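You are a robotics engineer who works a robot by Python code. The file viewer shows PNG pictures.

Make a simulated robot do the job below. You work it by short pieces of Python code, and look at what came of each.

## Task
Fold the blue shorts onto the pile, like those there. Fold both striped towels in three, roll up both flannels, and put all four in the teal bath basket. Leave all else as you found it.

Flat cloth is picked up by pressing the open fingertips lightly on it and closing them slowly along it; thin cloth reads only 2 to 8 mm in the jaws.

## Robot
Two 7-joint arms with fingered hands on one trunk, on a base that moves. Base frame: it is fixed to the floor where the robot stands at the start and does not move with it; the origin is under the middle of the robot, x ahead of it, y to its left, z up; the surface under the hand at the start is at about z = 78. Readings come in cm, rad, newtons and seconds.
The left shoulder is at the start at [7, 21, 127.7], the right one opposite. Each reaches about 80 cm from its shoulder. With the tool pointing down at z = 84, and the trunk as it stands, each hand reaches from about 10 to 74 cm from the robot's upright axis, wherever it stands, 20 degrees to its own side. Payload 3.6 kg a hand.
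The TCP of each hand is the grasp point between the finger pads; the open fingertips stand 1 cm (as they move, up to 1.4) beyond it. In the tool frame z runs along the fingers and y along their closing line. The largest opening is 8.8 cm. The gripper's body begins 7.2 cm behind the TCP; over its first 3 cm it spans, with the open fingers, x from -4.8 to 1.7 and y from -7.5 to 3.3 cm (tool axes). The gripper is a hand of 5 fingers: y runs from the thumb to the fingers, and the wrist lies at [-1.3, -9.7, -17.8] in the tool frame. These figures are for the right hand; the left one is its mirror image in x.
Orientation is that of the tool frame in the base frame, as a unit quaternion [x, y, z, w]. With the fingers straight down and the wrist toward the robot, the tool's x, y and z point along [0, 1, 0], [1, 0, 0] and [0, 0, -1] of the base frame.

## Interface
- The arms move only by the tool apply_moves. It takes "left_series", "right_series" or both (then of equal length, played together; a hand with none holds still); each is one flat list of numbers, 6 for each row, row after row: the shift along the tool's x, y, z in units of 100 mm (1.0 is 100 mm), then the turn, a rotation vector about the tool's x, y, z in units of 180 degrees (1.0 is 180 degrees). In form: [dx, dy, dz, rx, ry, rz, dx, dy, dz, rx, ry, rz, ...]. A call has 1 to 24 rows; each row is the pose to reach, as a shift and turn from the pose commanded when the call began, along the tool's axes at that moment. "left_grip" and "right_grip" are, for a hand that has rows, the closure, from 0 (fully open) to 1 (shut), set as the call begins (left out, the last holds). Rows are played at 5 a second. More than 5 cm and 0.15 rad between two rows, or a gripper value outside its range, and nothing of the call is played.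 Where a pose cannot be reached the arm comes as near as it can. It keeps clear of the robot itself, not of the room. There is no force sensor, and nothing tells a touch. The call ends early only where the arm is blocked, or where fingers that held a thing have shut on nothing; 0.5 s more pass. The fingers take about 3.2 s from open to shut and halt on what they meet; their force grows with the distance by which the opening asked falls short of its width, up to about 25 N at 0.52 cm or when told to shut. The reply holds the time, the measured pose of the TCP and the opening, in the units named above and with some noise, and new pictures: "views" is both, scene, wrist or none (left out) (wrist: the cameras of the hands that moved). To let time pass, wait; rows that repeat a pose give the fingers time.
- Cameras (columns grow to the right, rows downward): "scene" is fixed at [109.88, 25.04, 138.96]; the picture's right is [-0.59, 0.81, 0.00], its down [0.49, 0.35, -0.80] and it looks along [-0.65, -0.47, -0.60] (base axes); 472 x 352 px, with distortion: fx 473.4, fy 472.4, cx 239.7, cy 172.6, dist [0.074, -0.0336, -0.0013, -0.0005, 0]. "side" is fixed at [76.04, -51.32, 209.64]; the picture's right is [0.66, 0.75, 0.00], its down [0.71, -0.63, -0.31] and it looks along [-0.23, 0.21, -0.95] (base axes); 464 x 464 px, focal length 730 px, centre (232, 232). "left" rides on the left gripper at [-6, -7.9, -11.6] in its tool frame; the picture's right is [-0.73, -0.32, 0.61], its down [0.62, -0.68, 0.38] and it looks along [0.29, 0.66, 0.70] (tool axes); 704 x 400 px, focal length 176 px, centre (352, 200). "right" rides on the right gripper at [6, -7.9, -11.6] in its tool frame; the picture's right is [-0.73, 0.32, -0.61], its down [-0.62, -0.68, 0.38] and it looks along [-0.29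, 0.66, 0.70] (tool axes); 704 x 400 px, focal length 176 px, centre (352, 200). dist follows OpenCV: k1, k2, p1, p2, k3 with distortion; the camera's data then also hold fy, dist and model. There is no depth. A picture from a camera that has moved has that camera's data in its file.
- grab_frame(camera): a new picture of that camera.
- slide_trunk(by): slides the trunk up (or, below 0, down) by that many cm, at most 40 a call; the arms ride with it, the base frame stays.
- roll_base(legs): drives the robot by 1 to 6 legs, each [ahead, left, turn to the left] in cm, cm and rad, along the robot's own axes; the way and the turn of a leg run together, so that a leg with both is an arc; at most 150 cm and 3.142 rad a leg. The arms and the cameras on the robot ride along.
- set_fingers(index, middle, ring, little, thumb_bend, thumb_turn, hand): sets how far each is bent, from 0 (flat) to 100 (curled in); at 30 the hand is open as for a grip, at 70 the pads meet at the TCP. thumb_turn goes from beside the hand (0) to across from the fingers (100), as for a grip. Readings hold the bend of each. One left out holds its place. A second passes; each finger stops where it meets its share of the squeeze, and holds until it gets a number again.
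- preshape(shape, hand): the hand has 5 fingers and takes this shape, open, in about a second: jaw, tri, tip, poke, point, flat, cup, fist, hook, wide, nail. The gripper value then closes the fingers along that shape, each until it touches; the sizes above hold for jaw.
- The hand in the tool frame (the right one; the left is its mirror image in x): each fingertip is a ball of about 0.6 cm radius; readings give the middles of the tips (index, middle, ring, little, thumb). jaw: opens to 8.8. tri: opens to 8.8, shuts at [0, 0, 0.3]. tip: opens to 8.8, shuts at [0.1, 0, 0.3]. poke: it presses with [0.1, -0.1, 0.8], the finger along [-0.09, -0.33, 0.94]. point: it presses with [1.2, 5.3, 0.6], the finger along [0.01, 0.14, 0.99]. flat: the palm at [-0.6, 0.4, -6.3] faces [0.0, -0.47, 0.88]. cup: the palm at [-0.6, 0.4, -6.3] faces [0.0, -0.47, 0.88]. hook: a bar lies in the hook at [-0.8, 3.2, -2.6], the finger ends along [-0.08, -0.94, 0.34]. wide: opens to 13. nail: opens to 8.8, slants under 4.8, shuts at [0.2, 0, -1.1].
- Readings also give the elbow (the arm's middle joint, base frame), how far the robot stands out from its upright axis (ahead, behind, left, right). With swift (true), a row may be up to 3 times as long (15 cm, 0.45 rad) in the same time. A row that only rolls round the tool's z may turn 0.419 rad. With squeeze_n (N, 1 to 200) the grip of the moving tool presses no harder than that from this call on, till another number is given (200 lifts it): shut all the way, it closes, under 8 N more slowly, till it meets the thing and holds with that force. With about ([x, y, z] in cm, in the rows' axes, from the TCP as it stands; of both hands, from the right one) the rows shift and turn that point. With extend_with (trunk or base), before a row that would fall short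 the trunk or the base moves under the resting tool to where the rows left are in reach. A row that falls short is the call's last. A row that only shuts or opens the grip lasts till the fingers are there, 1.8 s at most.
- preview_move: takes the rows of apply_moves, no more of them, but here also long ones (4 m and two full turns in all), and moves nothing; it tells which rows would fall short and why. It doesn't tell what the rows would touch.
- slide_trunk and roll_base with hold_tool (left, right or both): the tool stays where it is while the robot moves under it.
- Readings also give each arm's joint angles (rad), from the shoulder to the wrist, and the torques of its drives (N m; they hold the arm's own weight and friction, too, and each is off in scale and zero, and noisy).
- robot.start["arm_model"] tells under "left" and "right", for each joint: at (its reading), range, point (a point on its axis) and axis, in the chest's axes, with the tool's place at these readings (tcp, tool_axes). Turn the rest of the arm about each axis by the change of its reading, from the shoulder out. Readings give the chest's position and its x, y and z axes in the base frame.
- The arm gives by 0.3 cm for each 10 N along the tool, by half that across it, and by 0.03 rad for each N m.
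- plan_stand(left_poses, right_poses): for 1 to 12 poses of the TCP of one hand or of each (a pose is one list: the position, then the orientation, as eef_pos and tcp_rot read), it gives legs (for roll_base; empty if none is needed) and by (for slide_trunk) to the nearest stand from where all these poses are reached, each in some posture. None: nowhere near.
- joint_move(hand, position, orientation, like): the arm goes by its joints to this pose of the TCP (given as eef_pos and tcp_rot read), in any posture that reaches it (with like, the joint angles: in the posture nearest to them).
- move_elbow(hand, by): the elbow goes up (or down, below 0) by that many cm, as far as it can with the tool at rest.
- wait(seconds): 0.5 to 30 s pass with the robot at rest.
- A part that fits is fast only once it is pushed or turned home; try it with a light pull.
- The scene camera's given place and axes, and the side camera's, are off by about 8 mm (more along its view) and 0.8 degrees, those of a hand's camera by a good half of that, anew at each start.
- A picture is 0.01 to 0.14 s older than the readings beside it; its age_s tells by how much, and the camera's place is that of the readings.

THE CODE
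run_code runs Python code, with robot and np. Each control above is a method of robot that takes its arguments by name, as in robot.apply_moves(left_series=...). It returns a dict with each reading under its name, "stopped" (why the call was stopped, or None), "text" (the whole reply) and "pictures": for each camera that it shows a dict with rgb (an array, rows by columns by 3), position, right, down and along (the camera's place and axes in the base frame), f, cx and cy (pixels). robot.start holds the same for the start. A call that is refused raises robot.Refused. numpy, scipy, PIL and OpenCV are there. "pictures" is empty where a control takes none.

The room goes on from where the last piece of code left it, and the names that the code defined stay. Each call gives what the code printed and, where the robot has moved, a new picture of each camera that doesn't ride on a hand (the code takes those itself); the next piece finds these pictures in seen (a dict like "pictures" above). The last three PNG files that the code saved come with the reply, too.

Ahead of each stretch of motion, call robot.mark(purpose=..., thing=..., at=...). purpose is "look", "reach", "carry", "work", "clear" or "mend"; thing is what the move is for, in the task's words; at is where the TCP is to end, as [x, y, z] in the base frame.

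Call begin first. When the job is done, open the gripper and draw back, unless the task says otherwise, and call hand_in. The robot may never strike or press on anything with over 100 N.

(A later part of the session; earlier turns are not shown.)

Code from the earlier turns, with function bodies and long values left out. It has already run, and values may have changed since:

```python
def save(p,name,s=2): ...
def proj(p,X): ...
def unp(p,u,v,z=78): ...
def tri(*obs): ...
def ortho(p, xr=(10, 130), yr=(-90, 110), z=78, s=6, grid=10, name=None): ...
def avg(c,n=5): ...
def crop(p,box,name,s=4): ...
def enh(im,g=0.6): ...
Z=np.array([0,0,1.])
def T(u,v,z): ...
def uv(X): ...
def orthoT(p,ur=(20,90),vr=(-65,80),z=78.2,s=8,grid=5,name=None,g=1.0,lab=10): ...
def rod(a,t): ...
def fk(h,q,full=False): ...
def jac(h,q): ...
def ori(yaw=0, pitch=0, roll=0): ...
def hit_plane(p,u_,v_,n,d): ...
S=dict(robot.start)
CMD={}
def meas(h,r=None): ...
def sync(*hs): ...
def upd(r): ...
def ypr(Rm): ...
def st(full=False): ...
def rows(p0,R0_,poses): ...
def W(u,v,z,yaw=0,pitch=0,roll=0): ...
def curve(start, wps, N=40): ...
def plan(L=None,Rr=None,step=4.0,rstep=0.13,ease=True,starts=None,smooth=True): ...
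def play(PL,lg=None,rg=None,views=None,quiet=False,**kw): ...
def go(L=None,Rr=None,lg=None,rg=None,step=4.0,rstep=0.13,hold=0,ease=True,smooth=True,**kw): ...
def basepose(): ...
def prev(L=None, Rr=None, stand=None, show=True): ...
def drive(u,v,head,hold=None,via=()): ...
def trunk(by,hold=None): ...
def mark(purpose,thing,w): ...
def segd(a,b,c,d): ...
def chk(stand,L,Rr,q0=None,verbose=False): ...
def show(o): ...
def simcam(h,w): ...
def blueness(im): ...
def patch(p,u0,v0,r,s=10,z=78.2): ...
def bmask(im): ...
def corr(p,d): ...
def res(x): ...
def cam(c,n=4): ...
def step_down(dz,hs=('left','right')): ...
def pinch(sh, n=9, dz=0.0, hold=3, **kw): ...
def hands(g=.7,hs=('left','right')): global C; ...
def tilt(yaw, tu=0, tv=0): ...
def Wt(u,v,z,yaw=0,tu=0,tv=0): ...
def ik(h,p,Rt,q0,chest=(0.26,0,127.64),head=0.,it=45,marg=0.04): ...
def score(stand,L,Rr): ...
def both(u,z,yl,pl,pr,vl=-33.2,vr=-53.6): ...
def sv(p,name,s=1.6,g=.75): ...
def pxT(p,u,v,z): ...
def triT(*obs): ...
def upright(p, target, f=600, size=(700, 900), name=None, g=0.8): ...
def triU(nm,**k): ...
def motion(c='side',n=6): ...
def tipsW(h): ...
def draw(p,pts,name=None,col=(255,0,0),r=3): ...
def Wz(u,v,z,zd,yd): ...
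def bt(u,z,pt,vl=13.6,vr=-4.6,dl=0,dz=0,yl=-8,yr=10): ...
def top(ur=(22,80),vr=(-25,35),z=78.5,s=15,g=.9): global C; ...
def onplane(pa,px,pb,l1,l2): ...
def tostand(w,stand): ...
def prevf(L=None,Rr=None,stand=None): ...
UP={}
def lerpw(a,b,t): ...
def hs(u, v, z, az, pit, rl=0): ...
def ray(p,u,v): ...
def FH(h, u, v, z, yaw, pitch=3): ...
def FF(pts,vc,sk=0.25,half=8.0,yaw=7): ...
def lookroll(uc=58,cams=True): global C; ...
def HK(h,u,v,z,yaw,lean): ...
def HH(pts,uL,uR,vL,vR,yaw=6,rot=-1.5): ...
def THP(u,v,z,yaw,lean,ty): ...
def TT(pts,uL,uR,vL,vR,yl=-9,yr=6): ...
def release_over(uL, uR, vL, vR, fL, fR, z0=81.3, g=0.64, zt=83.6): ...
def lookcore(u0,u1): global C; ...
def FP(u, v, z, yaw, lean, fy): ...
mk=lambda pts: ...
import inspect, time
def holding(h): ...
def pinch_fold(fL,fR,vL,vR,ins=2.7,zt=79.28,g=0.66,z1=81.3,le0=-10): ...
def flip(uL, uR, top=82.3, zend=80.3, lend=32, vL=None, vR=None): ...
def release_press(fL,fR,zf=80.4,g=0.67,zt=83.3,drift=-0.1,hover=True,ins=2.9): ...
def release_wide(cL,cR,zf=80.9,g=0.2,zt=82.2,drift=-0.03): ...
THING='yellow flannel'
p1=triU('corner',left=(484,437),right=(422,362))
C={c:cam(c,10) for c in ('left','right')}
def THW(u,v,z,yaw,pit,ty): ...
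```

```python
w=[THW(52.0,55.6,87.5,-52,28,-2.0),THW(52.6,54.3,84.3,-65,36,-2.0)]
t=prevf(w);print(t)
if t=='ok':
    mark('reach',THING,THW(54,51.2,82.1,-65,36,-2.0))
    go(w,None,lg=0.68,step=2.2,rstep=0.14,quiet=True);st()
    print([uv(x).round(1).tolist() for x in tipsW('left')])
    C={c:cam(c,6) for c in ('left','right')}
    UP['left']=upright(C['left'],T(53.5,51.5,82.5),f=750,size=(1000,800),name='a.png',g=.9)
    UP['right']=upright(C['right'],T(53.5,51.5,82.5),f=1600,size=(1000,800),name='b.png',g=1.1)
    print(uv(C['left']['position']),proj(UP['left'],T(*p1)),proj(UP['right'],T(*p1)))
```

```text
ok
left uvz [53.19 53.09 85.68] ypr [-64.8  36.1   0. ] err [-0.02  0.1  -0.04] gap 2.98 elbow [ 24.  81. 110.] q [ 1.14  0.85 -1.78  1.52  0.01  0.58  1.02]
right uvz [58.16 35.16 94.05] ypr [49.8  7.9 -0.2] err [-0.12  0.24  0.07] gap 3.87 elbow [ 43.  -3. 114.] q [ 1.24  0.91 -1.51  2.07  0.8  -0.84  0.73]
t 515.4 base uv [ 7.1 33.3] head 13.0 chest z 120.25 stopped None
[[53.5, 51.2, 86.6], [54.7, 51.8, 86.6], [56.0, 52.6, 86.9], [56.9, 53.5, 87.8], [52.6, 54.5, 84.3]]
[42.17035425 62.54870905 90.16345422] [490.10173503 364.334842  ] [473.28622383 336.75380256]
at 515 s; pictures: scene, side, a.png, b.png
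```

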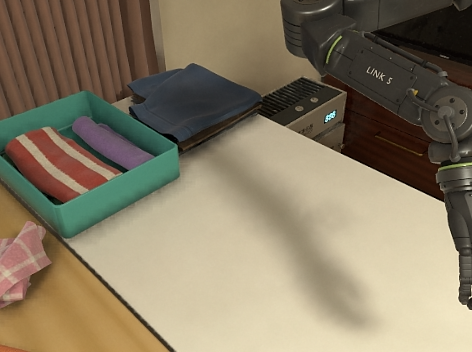

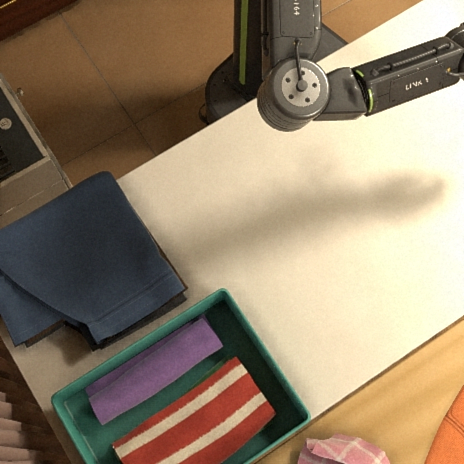

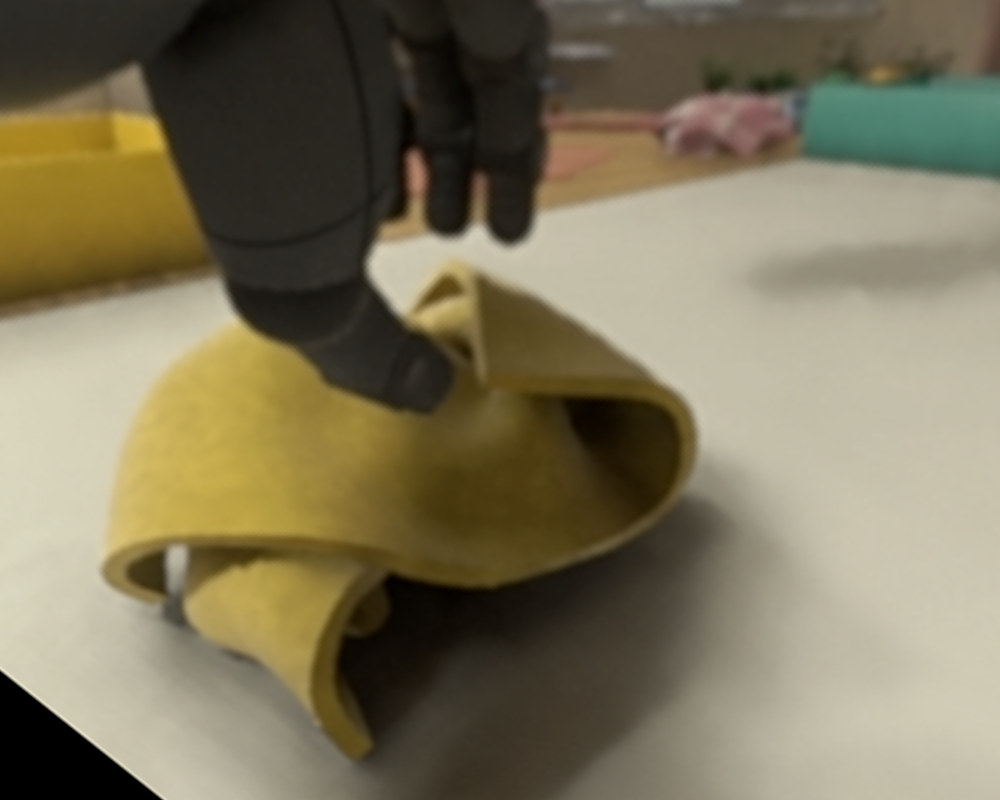

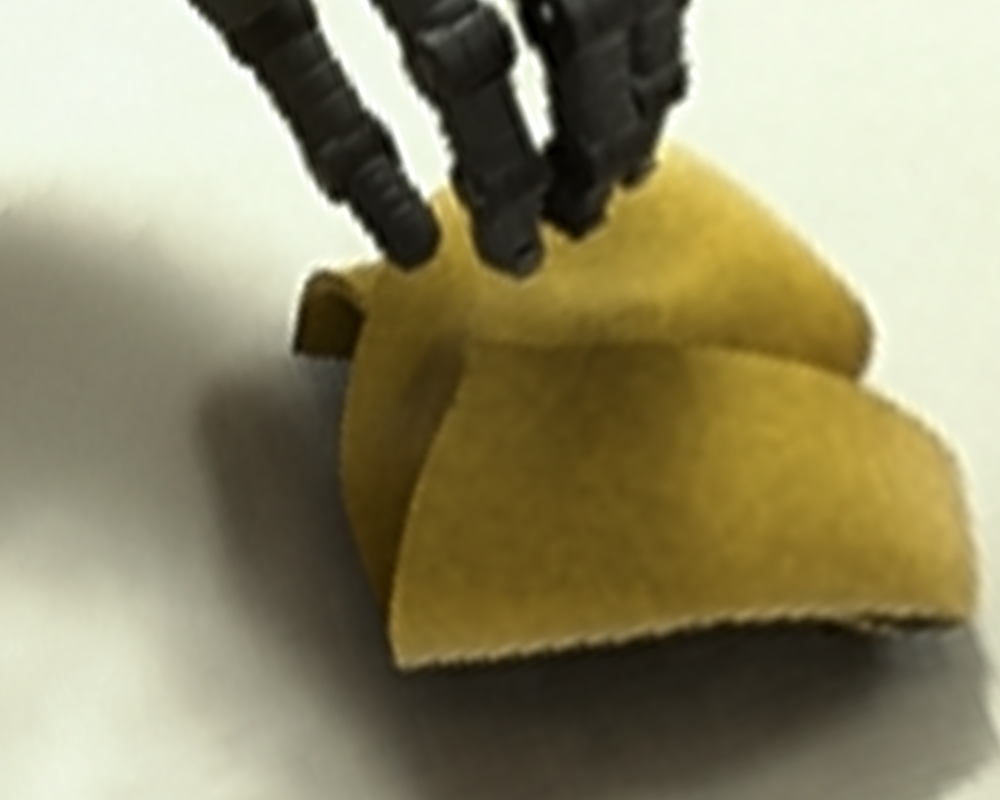

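```python
p1=triU('corner',left=(486,378),right=(467,340))
# edge A: match by rays
eR=np.array([(467,340),(455,385),(432,440),(410,505),(397,575),(394,630),(400,665)],float)
tt=np.linspace(0,1,200);eRi=np.stack([np.interp(tt,np.linspace(0,1,len(eR)),eR[:,i]) for i in range(2)],1)
for px in((486,378),(530,379),(580,382),(630,383),(670,392),(693,430)):
    o=UP['left']['position'];d=ray(UP['left'],*px);best=None
    for t_ in np.arange(12,24,.02):
        X=o+d*t_;q=proj(UP['right'],X);e=np.linalg.norm(eRi-q,axis=1).min()
        if best is None or e<best[0]:best=(e,X)
    print(px,round(best[0],1),uv(best[1]).round(1))
```

```text
corner [53.1 52.3 83.4] [0. 0.]
(486, 378) 0.4 [53.1 52.3 83.4]
(530, 379) 0.7 [52.6 51.4 83.3]
(580, 382) 0.4 [52.  50.5 83.1]
(630, 383) 0.7 [51.3 49.5 83. ]
(670, 392) 0.6 [50.8 48.6 82.7]
(693, 430) 0.6 [50.4 47.9 81.6]
at 515 s; pictures: none, as the robot has not moved
```

```python
w=[THW(51.7,54.0,83.0,-63,37,-2.05),THW(51.8,53.1,82.1,-62,38,-2.05),THW(53.2,50.8,82.05,-62,39,-2.05)]
t=prevf(w);print(t)
if t=='ok':
    go(w,None,step=0.8,quiet=True);st()
    print([uv(x).round(1).tolist() for x in tipsW('left')])
    C={c:cam(c,4) for c in ('left','right')}
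    UP['left']=upright(C['left'],T(53.5,51.5,82.5),f=750,size=(1000,800),name='a.png',g=.8)
    UP['right']=upright(C['right'],T(53.5,51.5,82.5),f=1600,size=(1000,800),name='b.png',g=.9)
```

```text
ok
left uvz [53.83 49.64 83.62] ypr [-62.   39.1   0.2] err [-0.03  0.08  0.05] gap 2.98 elbow [ 24.  79. 107.] q [ 1.    0.78 -1.68  1.49  0.08  0.51  0.9 ]
right uvz [58.16 35.15 94.05] ypr [49.8  8.  -0.2] err [-0.12  0.23  0.07] gap 3.87 elbow [ 43.  -3. 114.] q [ 1.24  0.91 -1.51  2.07  0.8  -0.84  0.73]
t 517.4 base uv [ 7.1 33.3] head 13.0 chest z 120.25 stopped None
[[54.2, 47.9, 84.6], [55.4, 48.5, 84.7], [56.6, 49.3, 84.9], [57.4, 50.3, 85.8], [53.2, 50.9, 82.1]]
at 517 s; pictures: scene, side, a.png, b.png
```

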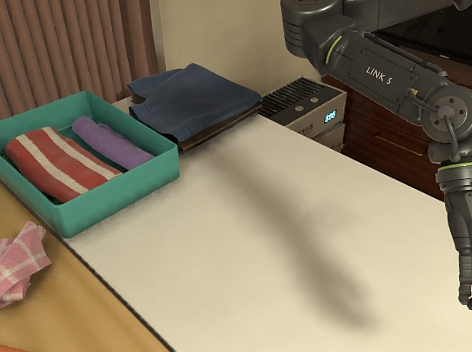

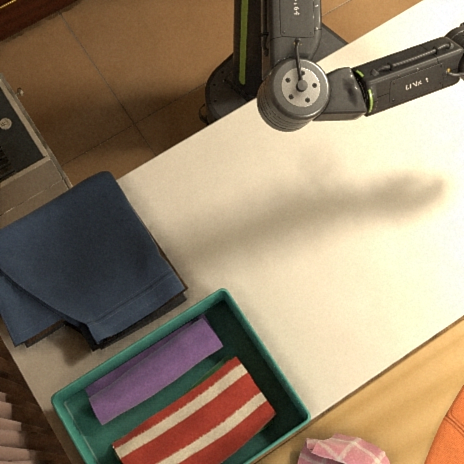

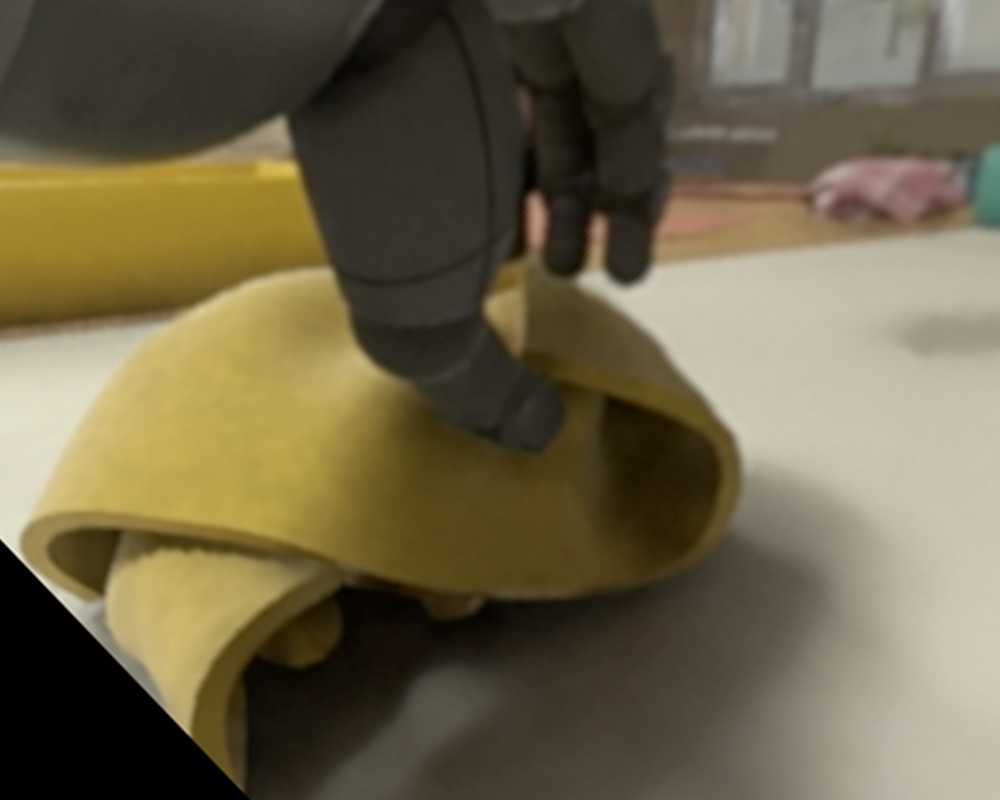

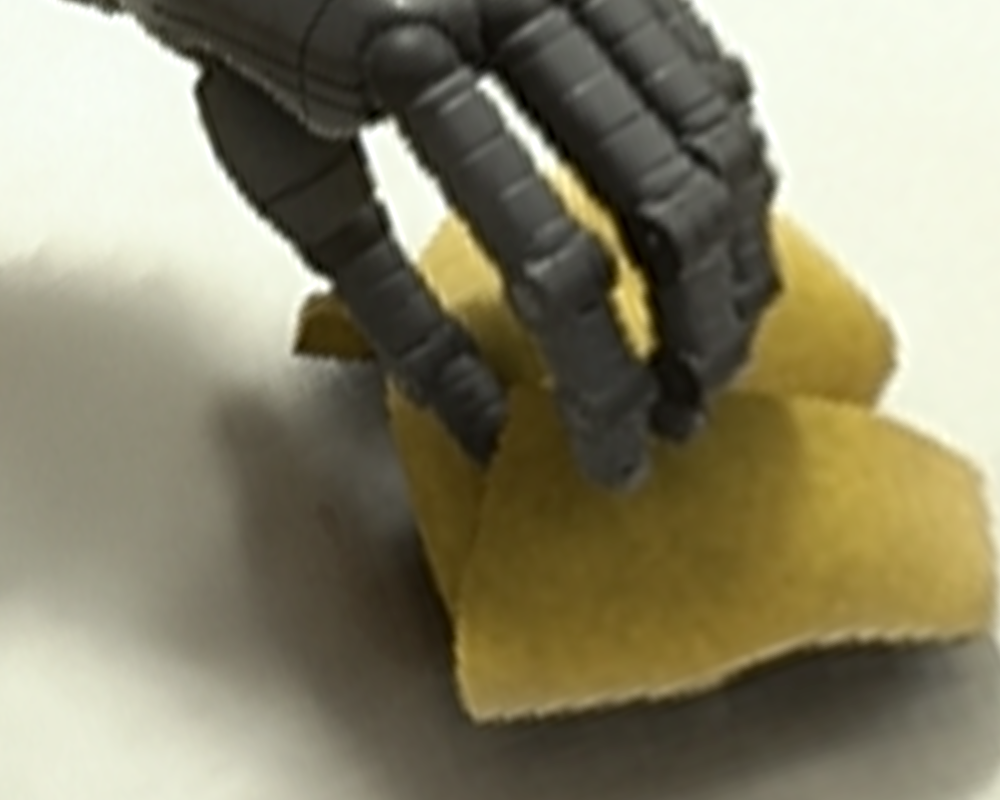

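```python
p1=triU('corner',left=(522,353),right=(516,384))
eR=np.array([(516,384),(505,425),(490,470),(478,530),(464,590),(457,650),(470,715)],float)
tt=np.linspace(0,1,200);eRi=np.stack([np.interp(tt,np.linspace(0,1,len(eR)),eR[:,i]) for i in range(2)],1)
for px in((560,360),(600,372),(650,388),(700,410),(738,460)):
    o=UP['left']['position'];d=ray(UP['left'],*px);best=None
    for t_ in np.arange(12,24,.02):
        X=o+d*t_;q=proj(UP['right'],X);e=np.linalg.norm(eRi-q,axis=1).min()
        if best is None or e<best[0]:best=(e,X)
    print(px,round(best[0],1),uv(best[1]).round(1))
th=tipsW('left')[4];print(proj(UP['left'],th),proj(UP['right'],th))
triU('thumb',left=(533,420),right=(476,432))
```

```text
corner [53.6 51.  83.4] [0.06 0.06]
(560, 360) 0.5 [53.2 50.3 83.2]
(600, 372) 0.1 [52.8 49.7 82.9]
(650, 388) 0.8 [52.3 48.8 82.6]
(700, 410) 0.6 [51.8 47.9 82.1]
(738, 460) 0.3 [51.4 47.1 81. ]
[534.57044025 417.96212962] [492.51791772 439.30207686]
thumb [52.9 51.1 82.2] [0.01 0.01]
at 517 s; pictures: none, as the robot has not moved
```

```python
w=[THW(53.35,50.0,81.95,-54,36,-2.05),THW(54.0,49.1,81.9,-48,35,-2.05)]
t=prevf(w);print(t)
if t=='ok':
    go(w,None,step=0.6,rstep=0.08,quiet=True);st()
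    print([uv(x).round(1).tolist() for x in tipsW('left')])
    C={c:cam(c,4) for c in ('left','right')}
    UP['left']=upright(C['left'],T(54,50,82.5),f=750,size=(1000,800),name='a.png',g=.8)
    UP['right']=upright(C['right'],T(54,50,82.5),f=1600,size=(1000,800),name='b.png',g=.9)
```

```text
ok
left uvz [54.93 48.05 83.34] ypr [-47.7  35.1  -0.3] err [-0.08  0.07  0.02] gap 2.98 elbow [ 23.  79. 105.] q [ 0.86  0.78 -1.51  1.66  0.14  0.11  0.83]
right uvz [58.16 35.14 94.05] ypr [49.8  8.  -0.2] err [-0.12  0.22  0.07] gap 3.87 elbow [ 43.  -3. 114.] q [ 1.24  0.91 -1.51  2.07  0.8  -0.84  0.73]
t 518.9 base uv [ 7.1 33.3] head 13.0 chest z 120.25 stopped None
[[55.8, 46.4, 84.2], [56.8, 47.3, 84.3], [57.8, 48.4, 84.5], [58.4, 49.5, 85.4], [53.9, 49.2, 81.9]]
at 519 s; pictures: scene, side, a.png, b.png
```

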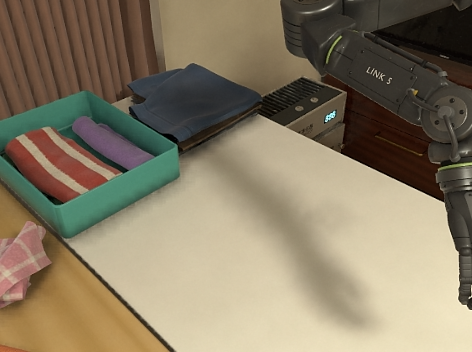

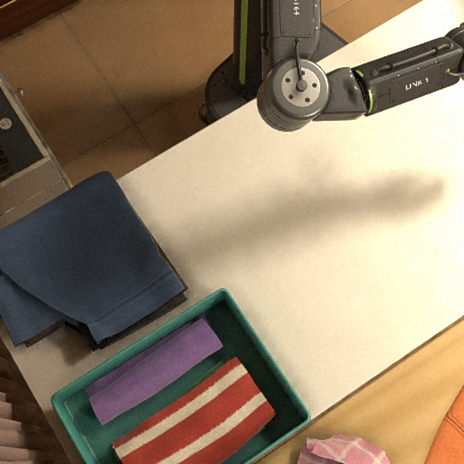

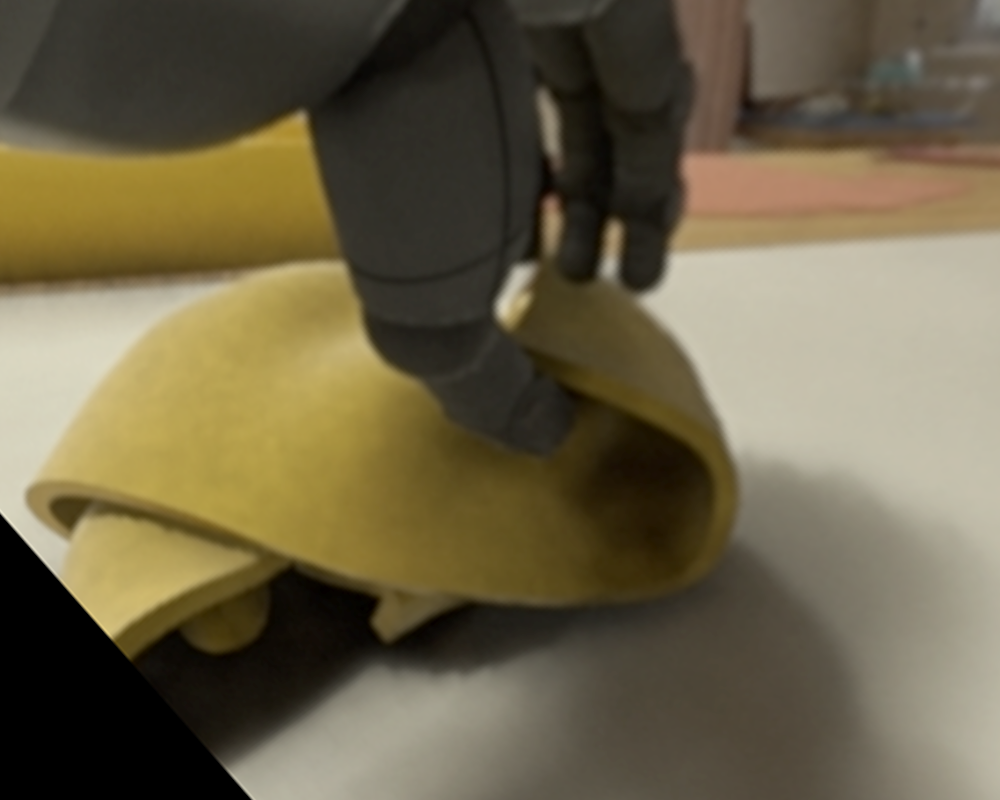

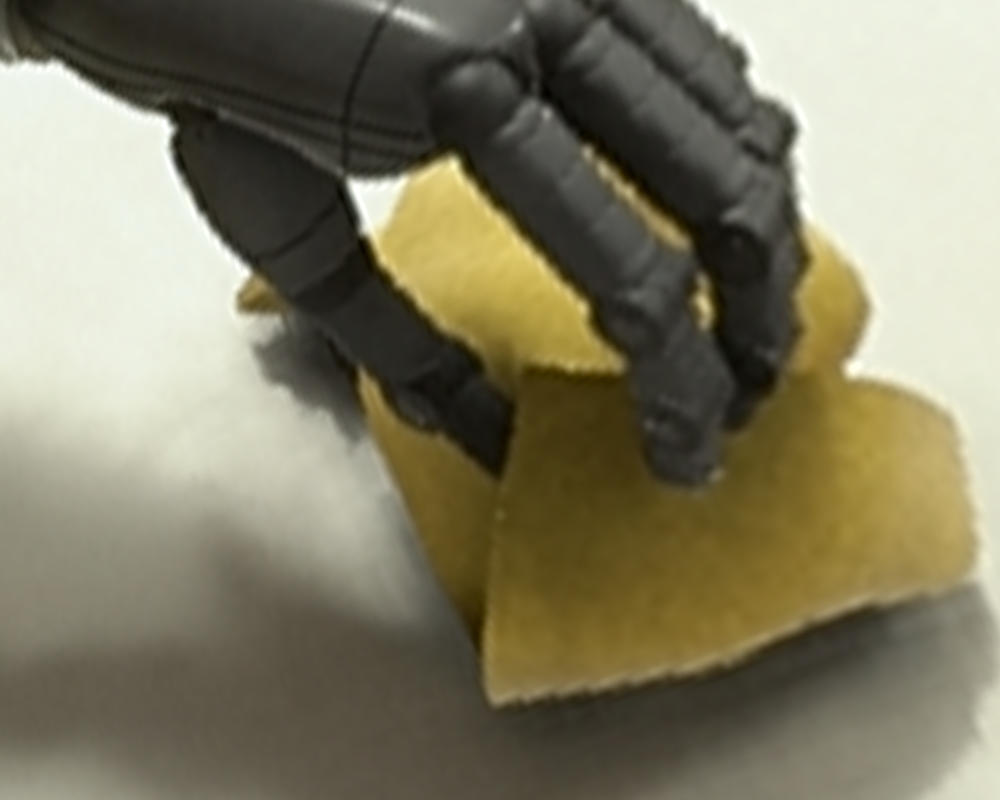

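```python
w=[THW(54.0+.2*k,49.1-.25*k,81.9+.3*k,-48,35,ty) for k,ty in((.3,-1.9),(.6,-1.65),(.9,-1.4),(1,-1.15),(1,-.95),(1,-.85),(1,-.85),(1,-.85))]
play({'left':w},1.0,quiet=True);st(True)
C={c:cam(c,4) for c in ('left','right')}
UP['left']=upright(C['left'],T(54,50,82.5),f=750,size=(1000,800),name='a.png',g=.8)
UP['right']=upright(C['right'],T(54,50,82.5),f=1600,size=(1000,800),name='b.png',g=.9)
```

```text
left uvz [54.46 48.49 82.98] ypr [-47.9  35.2  -0.1] err [-0.09  0.03  0.05] gap 0.0 elbow [ 22.  79. 105.] q [ 0.84  0.8  -1.5   1.66  0.14  0.12  0.82]
   bend [69.0, 71.0, 72.0, 72.0, 70.0, 100.0] tips [[-0.58, 0.35, 0.36], [1.07, 0.09, 0.49], [2.25, -0.22, -0.02], [3.57, -0.04, -1.01], [0.03, -0.48, 0.29]] tau [10.29, 2.76, 5.58, 2.63, 0.05, 0.43, 0.12]
right uvz [58.15 35.14 94.05] ypr [49.8  8.  -0.2] err [-0.13  0.21  0.07] gap 3.87 elbow [ 43.  -3. 114.] q [ 1.24  0.91 -1.51  2.07  0.8  -0.84  0.73]
   bend [52.0, 52.0, 52.0, 52.0, 54.0, 100.0] tips [[0.48, 2.59, 0.36], [-0.9, 2.64, 0.26], [-2.25, 2.58, -0.01], [-3.48, 2.74, -0.96], [0.04, -2.56, 0.33]] tau [11.22, 2.05, 5.94, 2.04, -0.35, 0.3, -0.11]
t 522.9 base uv [ 7.1 33.3] head 13.0 chest z 120.25 stopped None
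at 523 s; pictures: scene, side, a.png, b.png
```

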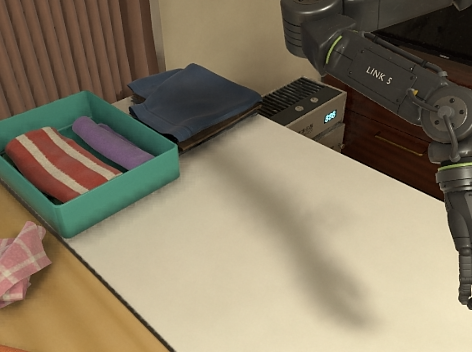

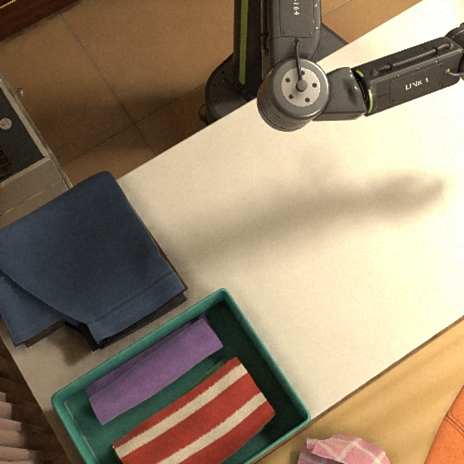

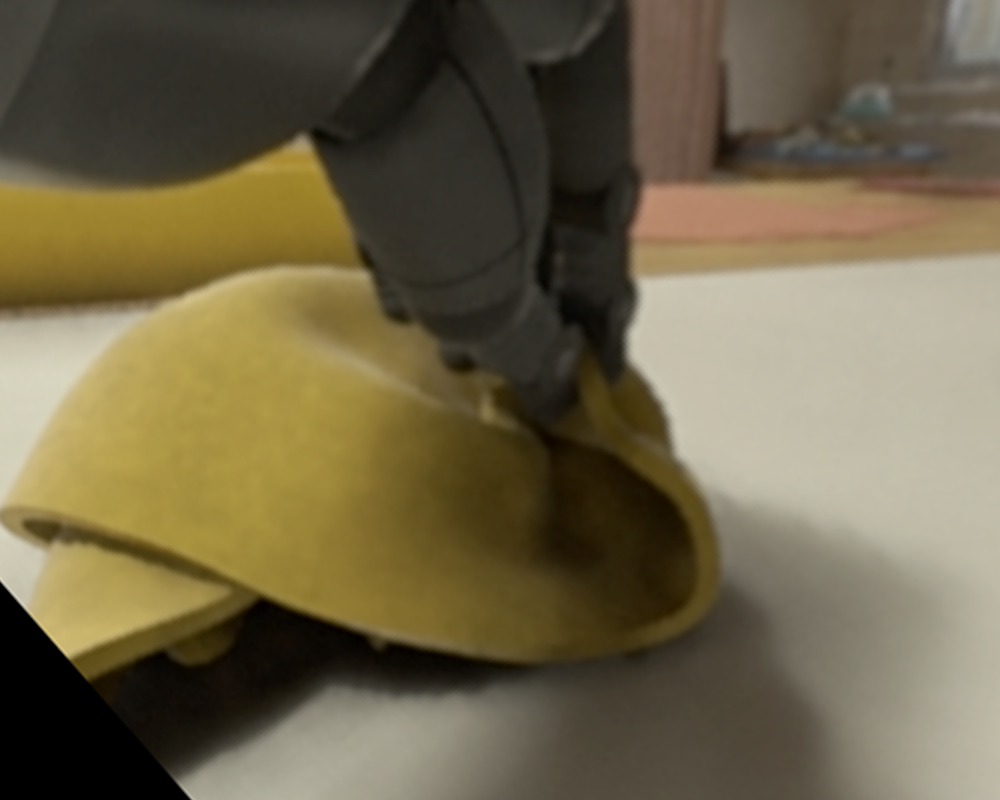

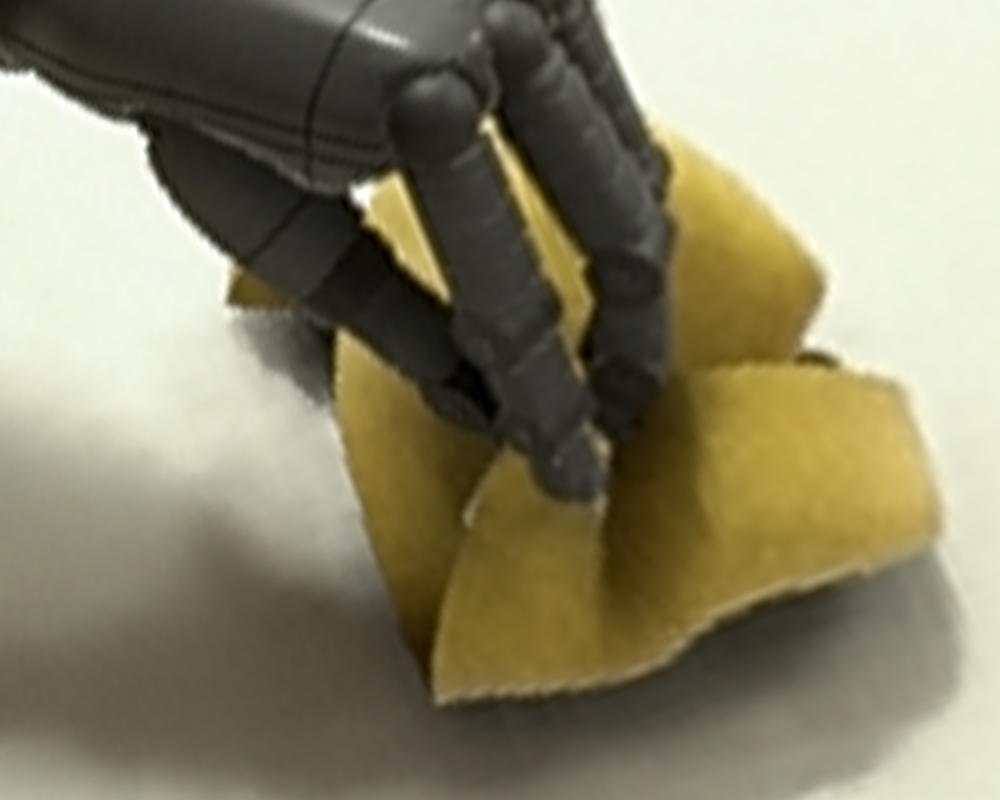

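```python
stand=(-4,6,0,S['chest position'][2])
Le=tostand([W(60,6,113.5,-22,32)],stand)[0];Re=tostand([W(54,-17,98,35,20)],stand)[0]
print(uv(Le[0]),uv(Re[0]))
L=[W(55.5,47.5,88,-44,34),W(60.5,47.5,101,-26,33),Le]
Rr=[lerpw(CMD['right'],Re,t) for t in (.2,.6,1)]
t=prevf(L,Rr);print(t)
if t=='ok':
    mark('carry',THING,W(60,6,113.5))
    go(L,Rr,step=3.0,quiet=True);st(True)
    C={c:cam(c,2) for c in ('right','left')}
    M0=meas('left')[0]-Z*17
    UP['right']=upright(C['right'],M0,f=550,size=(800,900),name='a.png',g=.8)
    UP['left']=upright(C['left'],M0,f=450,size=(800,900),name='b.png',g=.8)
```

```text
[ 69.47664169  47.65217487 113.5       ] [68.78630639 23.89247291 98.        ]
ok
left uvz [ 69.35  47.81 113.52] ypr [-9.  32.3 -0.1] err [-0.12  0.16  0.02] gap 0.0 elbow [ 34.  74. 117.] q [ 1.41  0.51 -1.26  1.75  0.52 -1.01  1.  ]
   bend [68.0, 71.0, 72.0, 72.0, 70.0, 100.0] tips [[-0.57, 0.46, 0.42], [1.07, 0.09, 0.49], [2.25, -0.22, -0.02], [3.57, -0.04, -1.01], [0.03, -0.48, 0.29]] tau [14.36, 0.18, 7.07, 1.04, -0.59, 0.46, 0.15]
right uvz [68.7  24.07 98.12] ypr [48.2 20.  -0.2] err [-0.09  0.17  0.12] gap 3.87 elbow [ 39.  -9. 116.] q [ 1.3   1.15 -1.5   1.81  1.32 -0.43  0.11]
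   bend [52.0, 52.0, 52.0, 52.0, 54.0, 100.0] tips [[0.48, 2.59, 0.36], [-0.9, 2.64, 0.26], [-2.25, 2.58, -0.01], [-3.48, 2.74, -0.96], [0.04, -2.56, 0.33]] tau [11.01, 2.63, 6.57, 1.28, -0.03, 0.54, -0.08]
t 526.8 base uv [ 7.1 33.3] head 13.0 chest z 120.32 stopped None
at 527 s; pictures: scene, side, a.png, b.png
```

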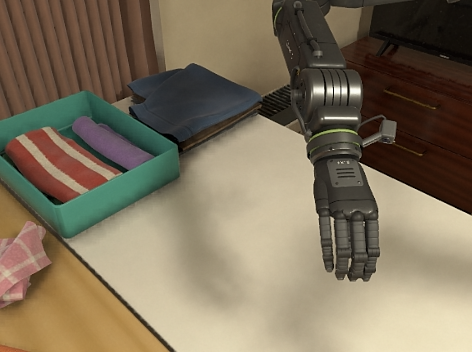

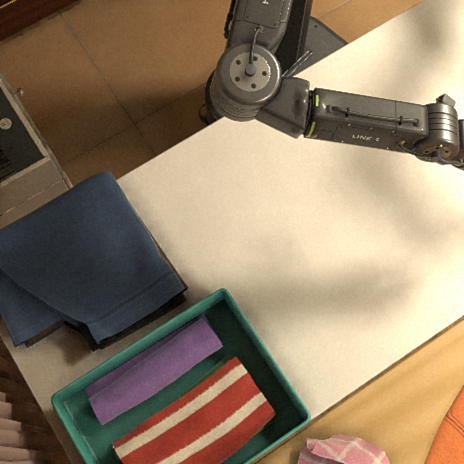

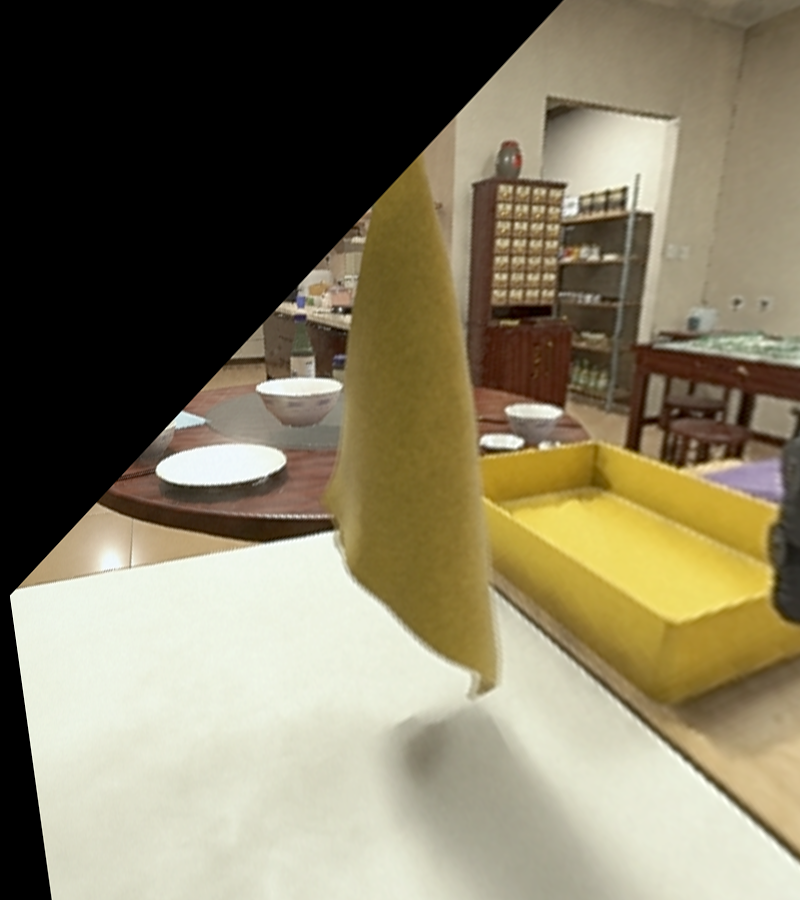

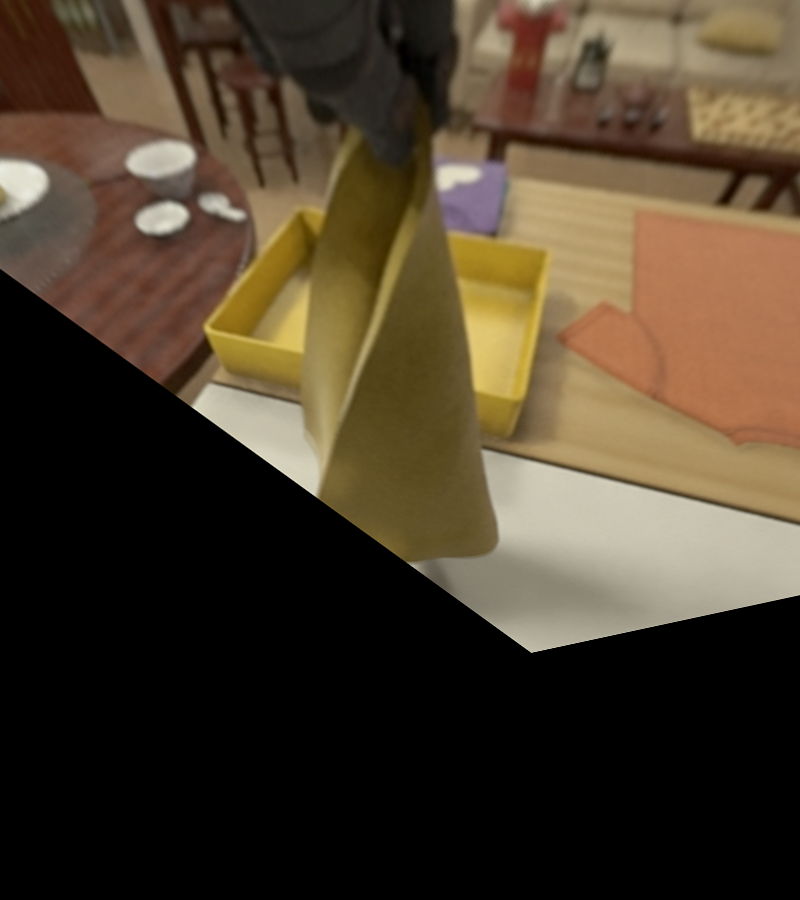

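```python
drive(-4,6,0)
time.sleep(1.5)
C={c:cam(c,2) for c in ('right','left','scene','side')}
M0=meas('left')[0]-Z*16
UP['right']=upright(C['right'],M0,f=550,size=(800,900),name='a.png',g=.7)
UP['scene']=upright(C['scene'],M0,f=1400,size=(800,900),name='b.png',g=.7)
UP['side']=upright(C['side'],M0,f=3000,size=(800,800),name='c.png',g=.7)
UP['left']=upright(C['left'],M0,f=450,size=(800,900),g=.7)
```

```text
left uvz [ 59.95   5.88 113.57] ypr [-21.8  32.3  -0.1] err [0. 0. 0.] gap 0.0 elbow [ 31.  39. 117.] q [ 1.41  0.51 -1.26  1.75  0.52 -1.01  1.  ]
right uvz [ 54.05 -17.15  98.11] ypr [35.4 20.1 -0.2] err [0. 0. 0.] gap 3.87 elbow [ 18. -42. 116.] q [ 1.3   1.16 -1.5   1.81  1.32 -0.43  0.11]
t 532.5 base uv [-3.7  5.5] head 0.1 chest z 120.32 stopped None
at 535 s; pictures: scene, side, a.png, b.png, c.png
```

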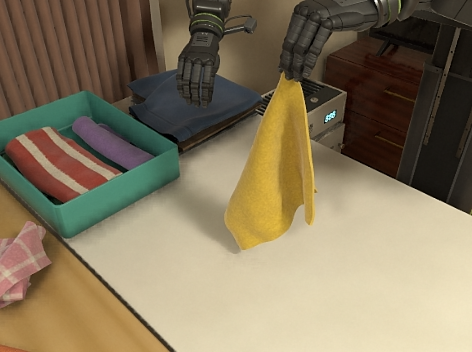

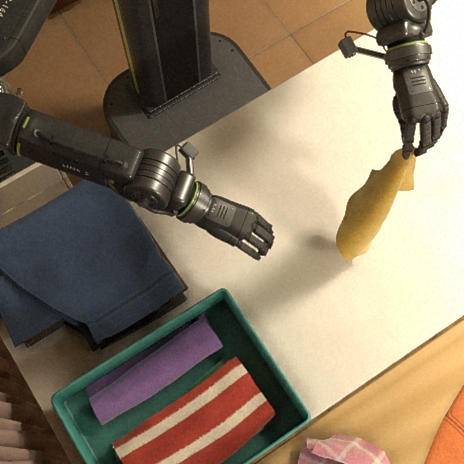

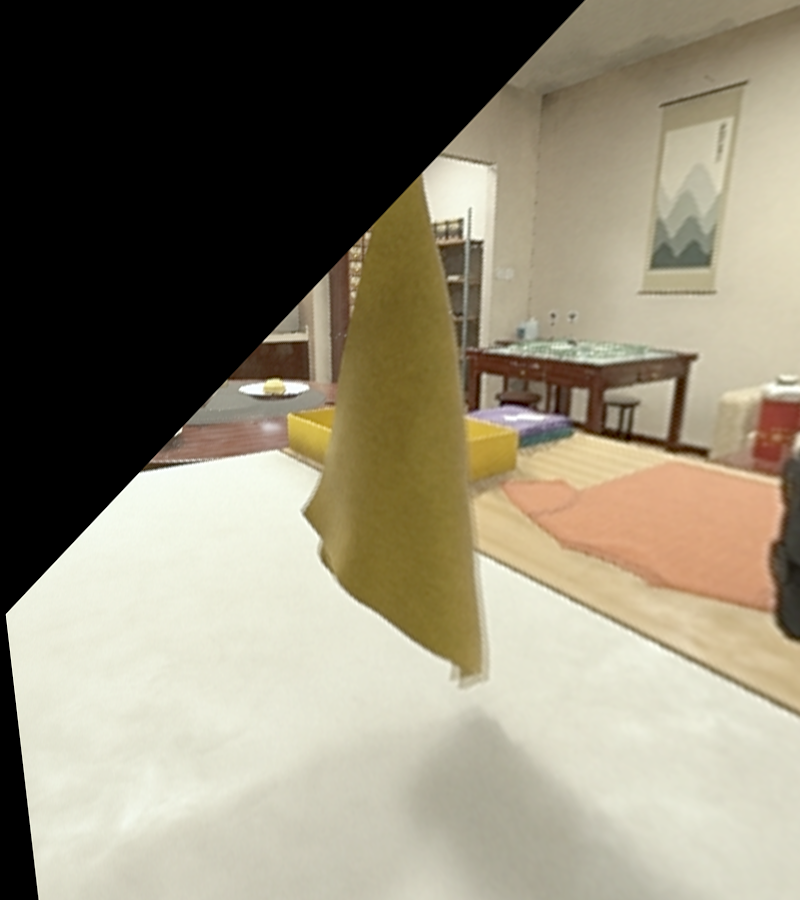

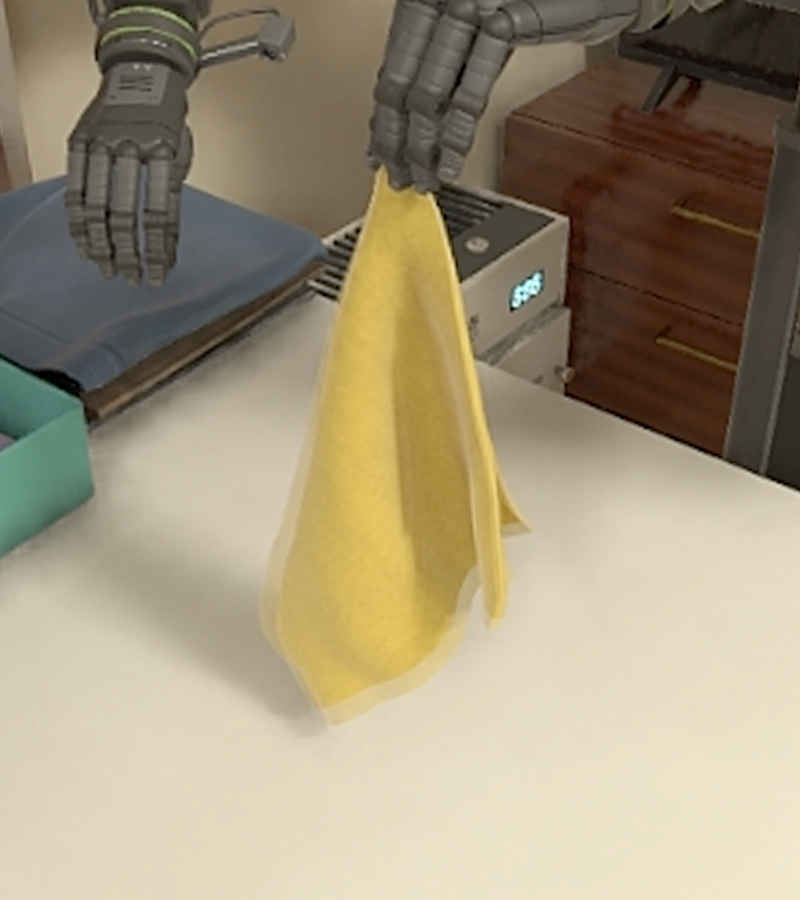

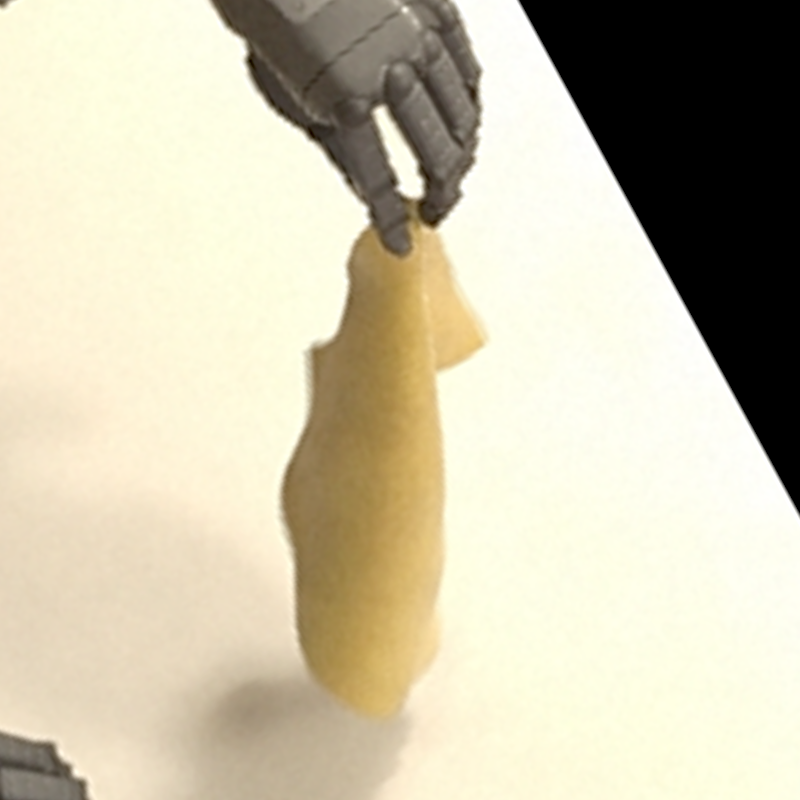

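```python
C={c:cam(c,1) for c in ('right','left','scene','side')}
UP['right']=upright(C['right'],M0,f=550,size=(800,900),name='a.png',g=.7)
UP['scene']=upright(C['scene'],M0,f=1400,size=(800,900),name='b.png',g=.7)
UP['side']=upright(C['side'],M0,f=3000,size=(800,800),name='c.png',g=.7)
UP['left']=upright(C['left'],M0,f=450,size=(800,900),g=.7)
pA=triU('A',right=(303,513),scene=(530,530),side=(310,350))
pB=triU('B',scene=(497,625),side=(487,342))
triU('tip',right=(455,685),scene=(330,720))
triU('A-side notch',right=(322,545),side=(335,340))
```

```text
A [55.   9.8 92.3] [1.23 1.26 1.42]
B [60.9 12.9 90.4] [0.17 0.17]
tip [63.9  4.3 80.4] [0.3 0.3]
A-side notch [55.6  9.  91.9] [0.71 0.71]
at 538 s; pictures: a.png, b.png, c.png
```

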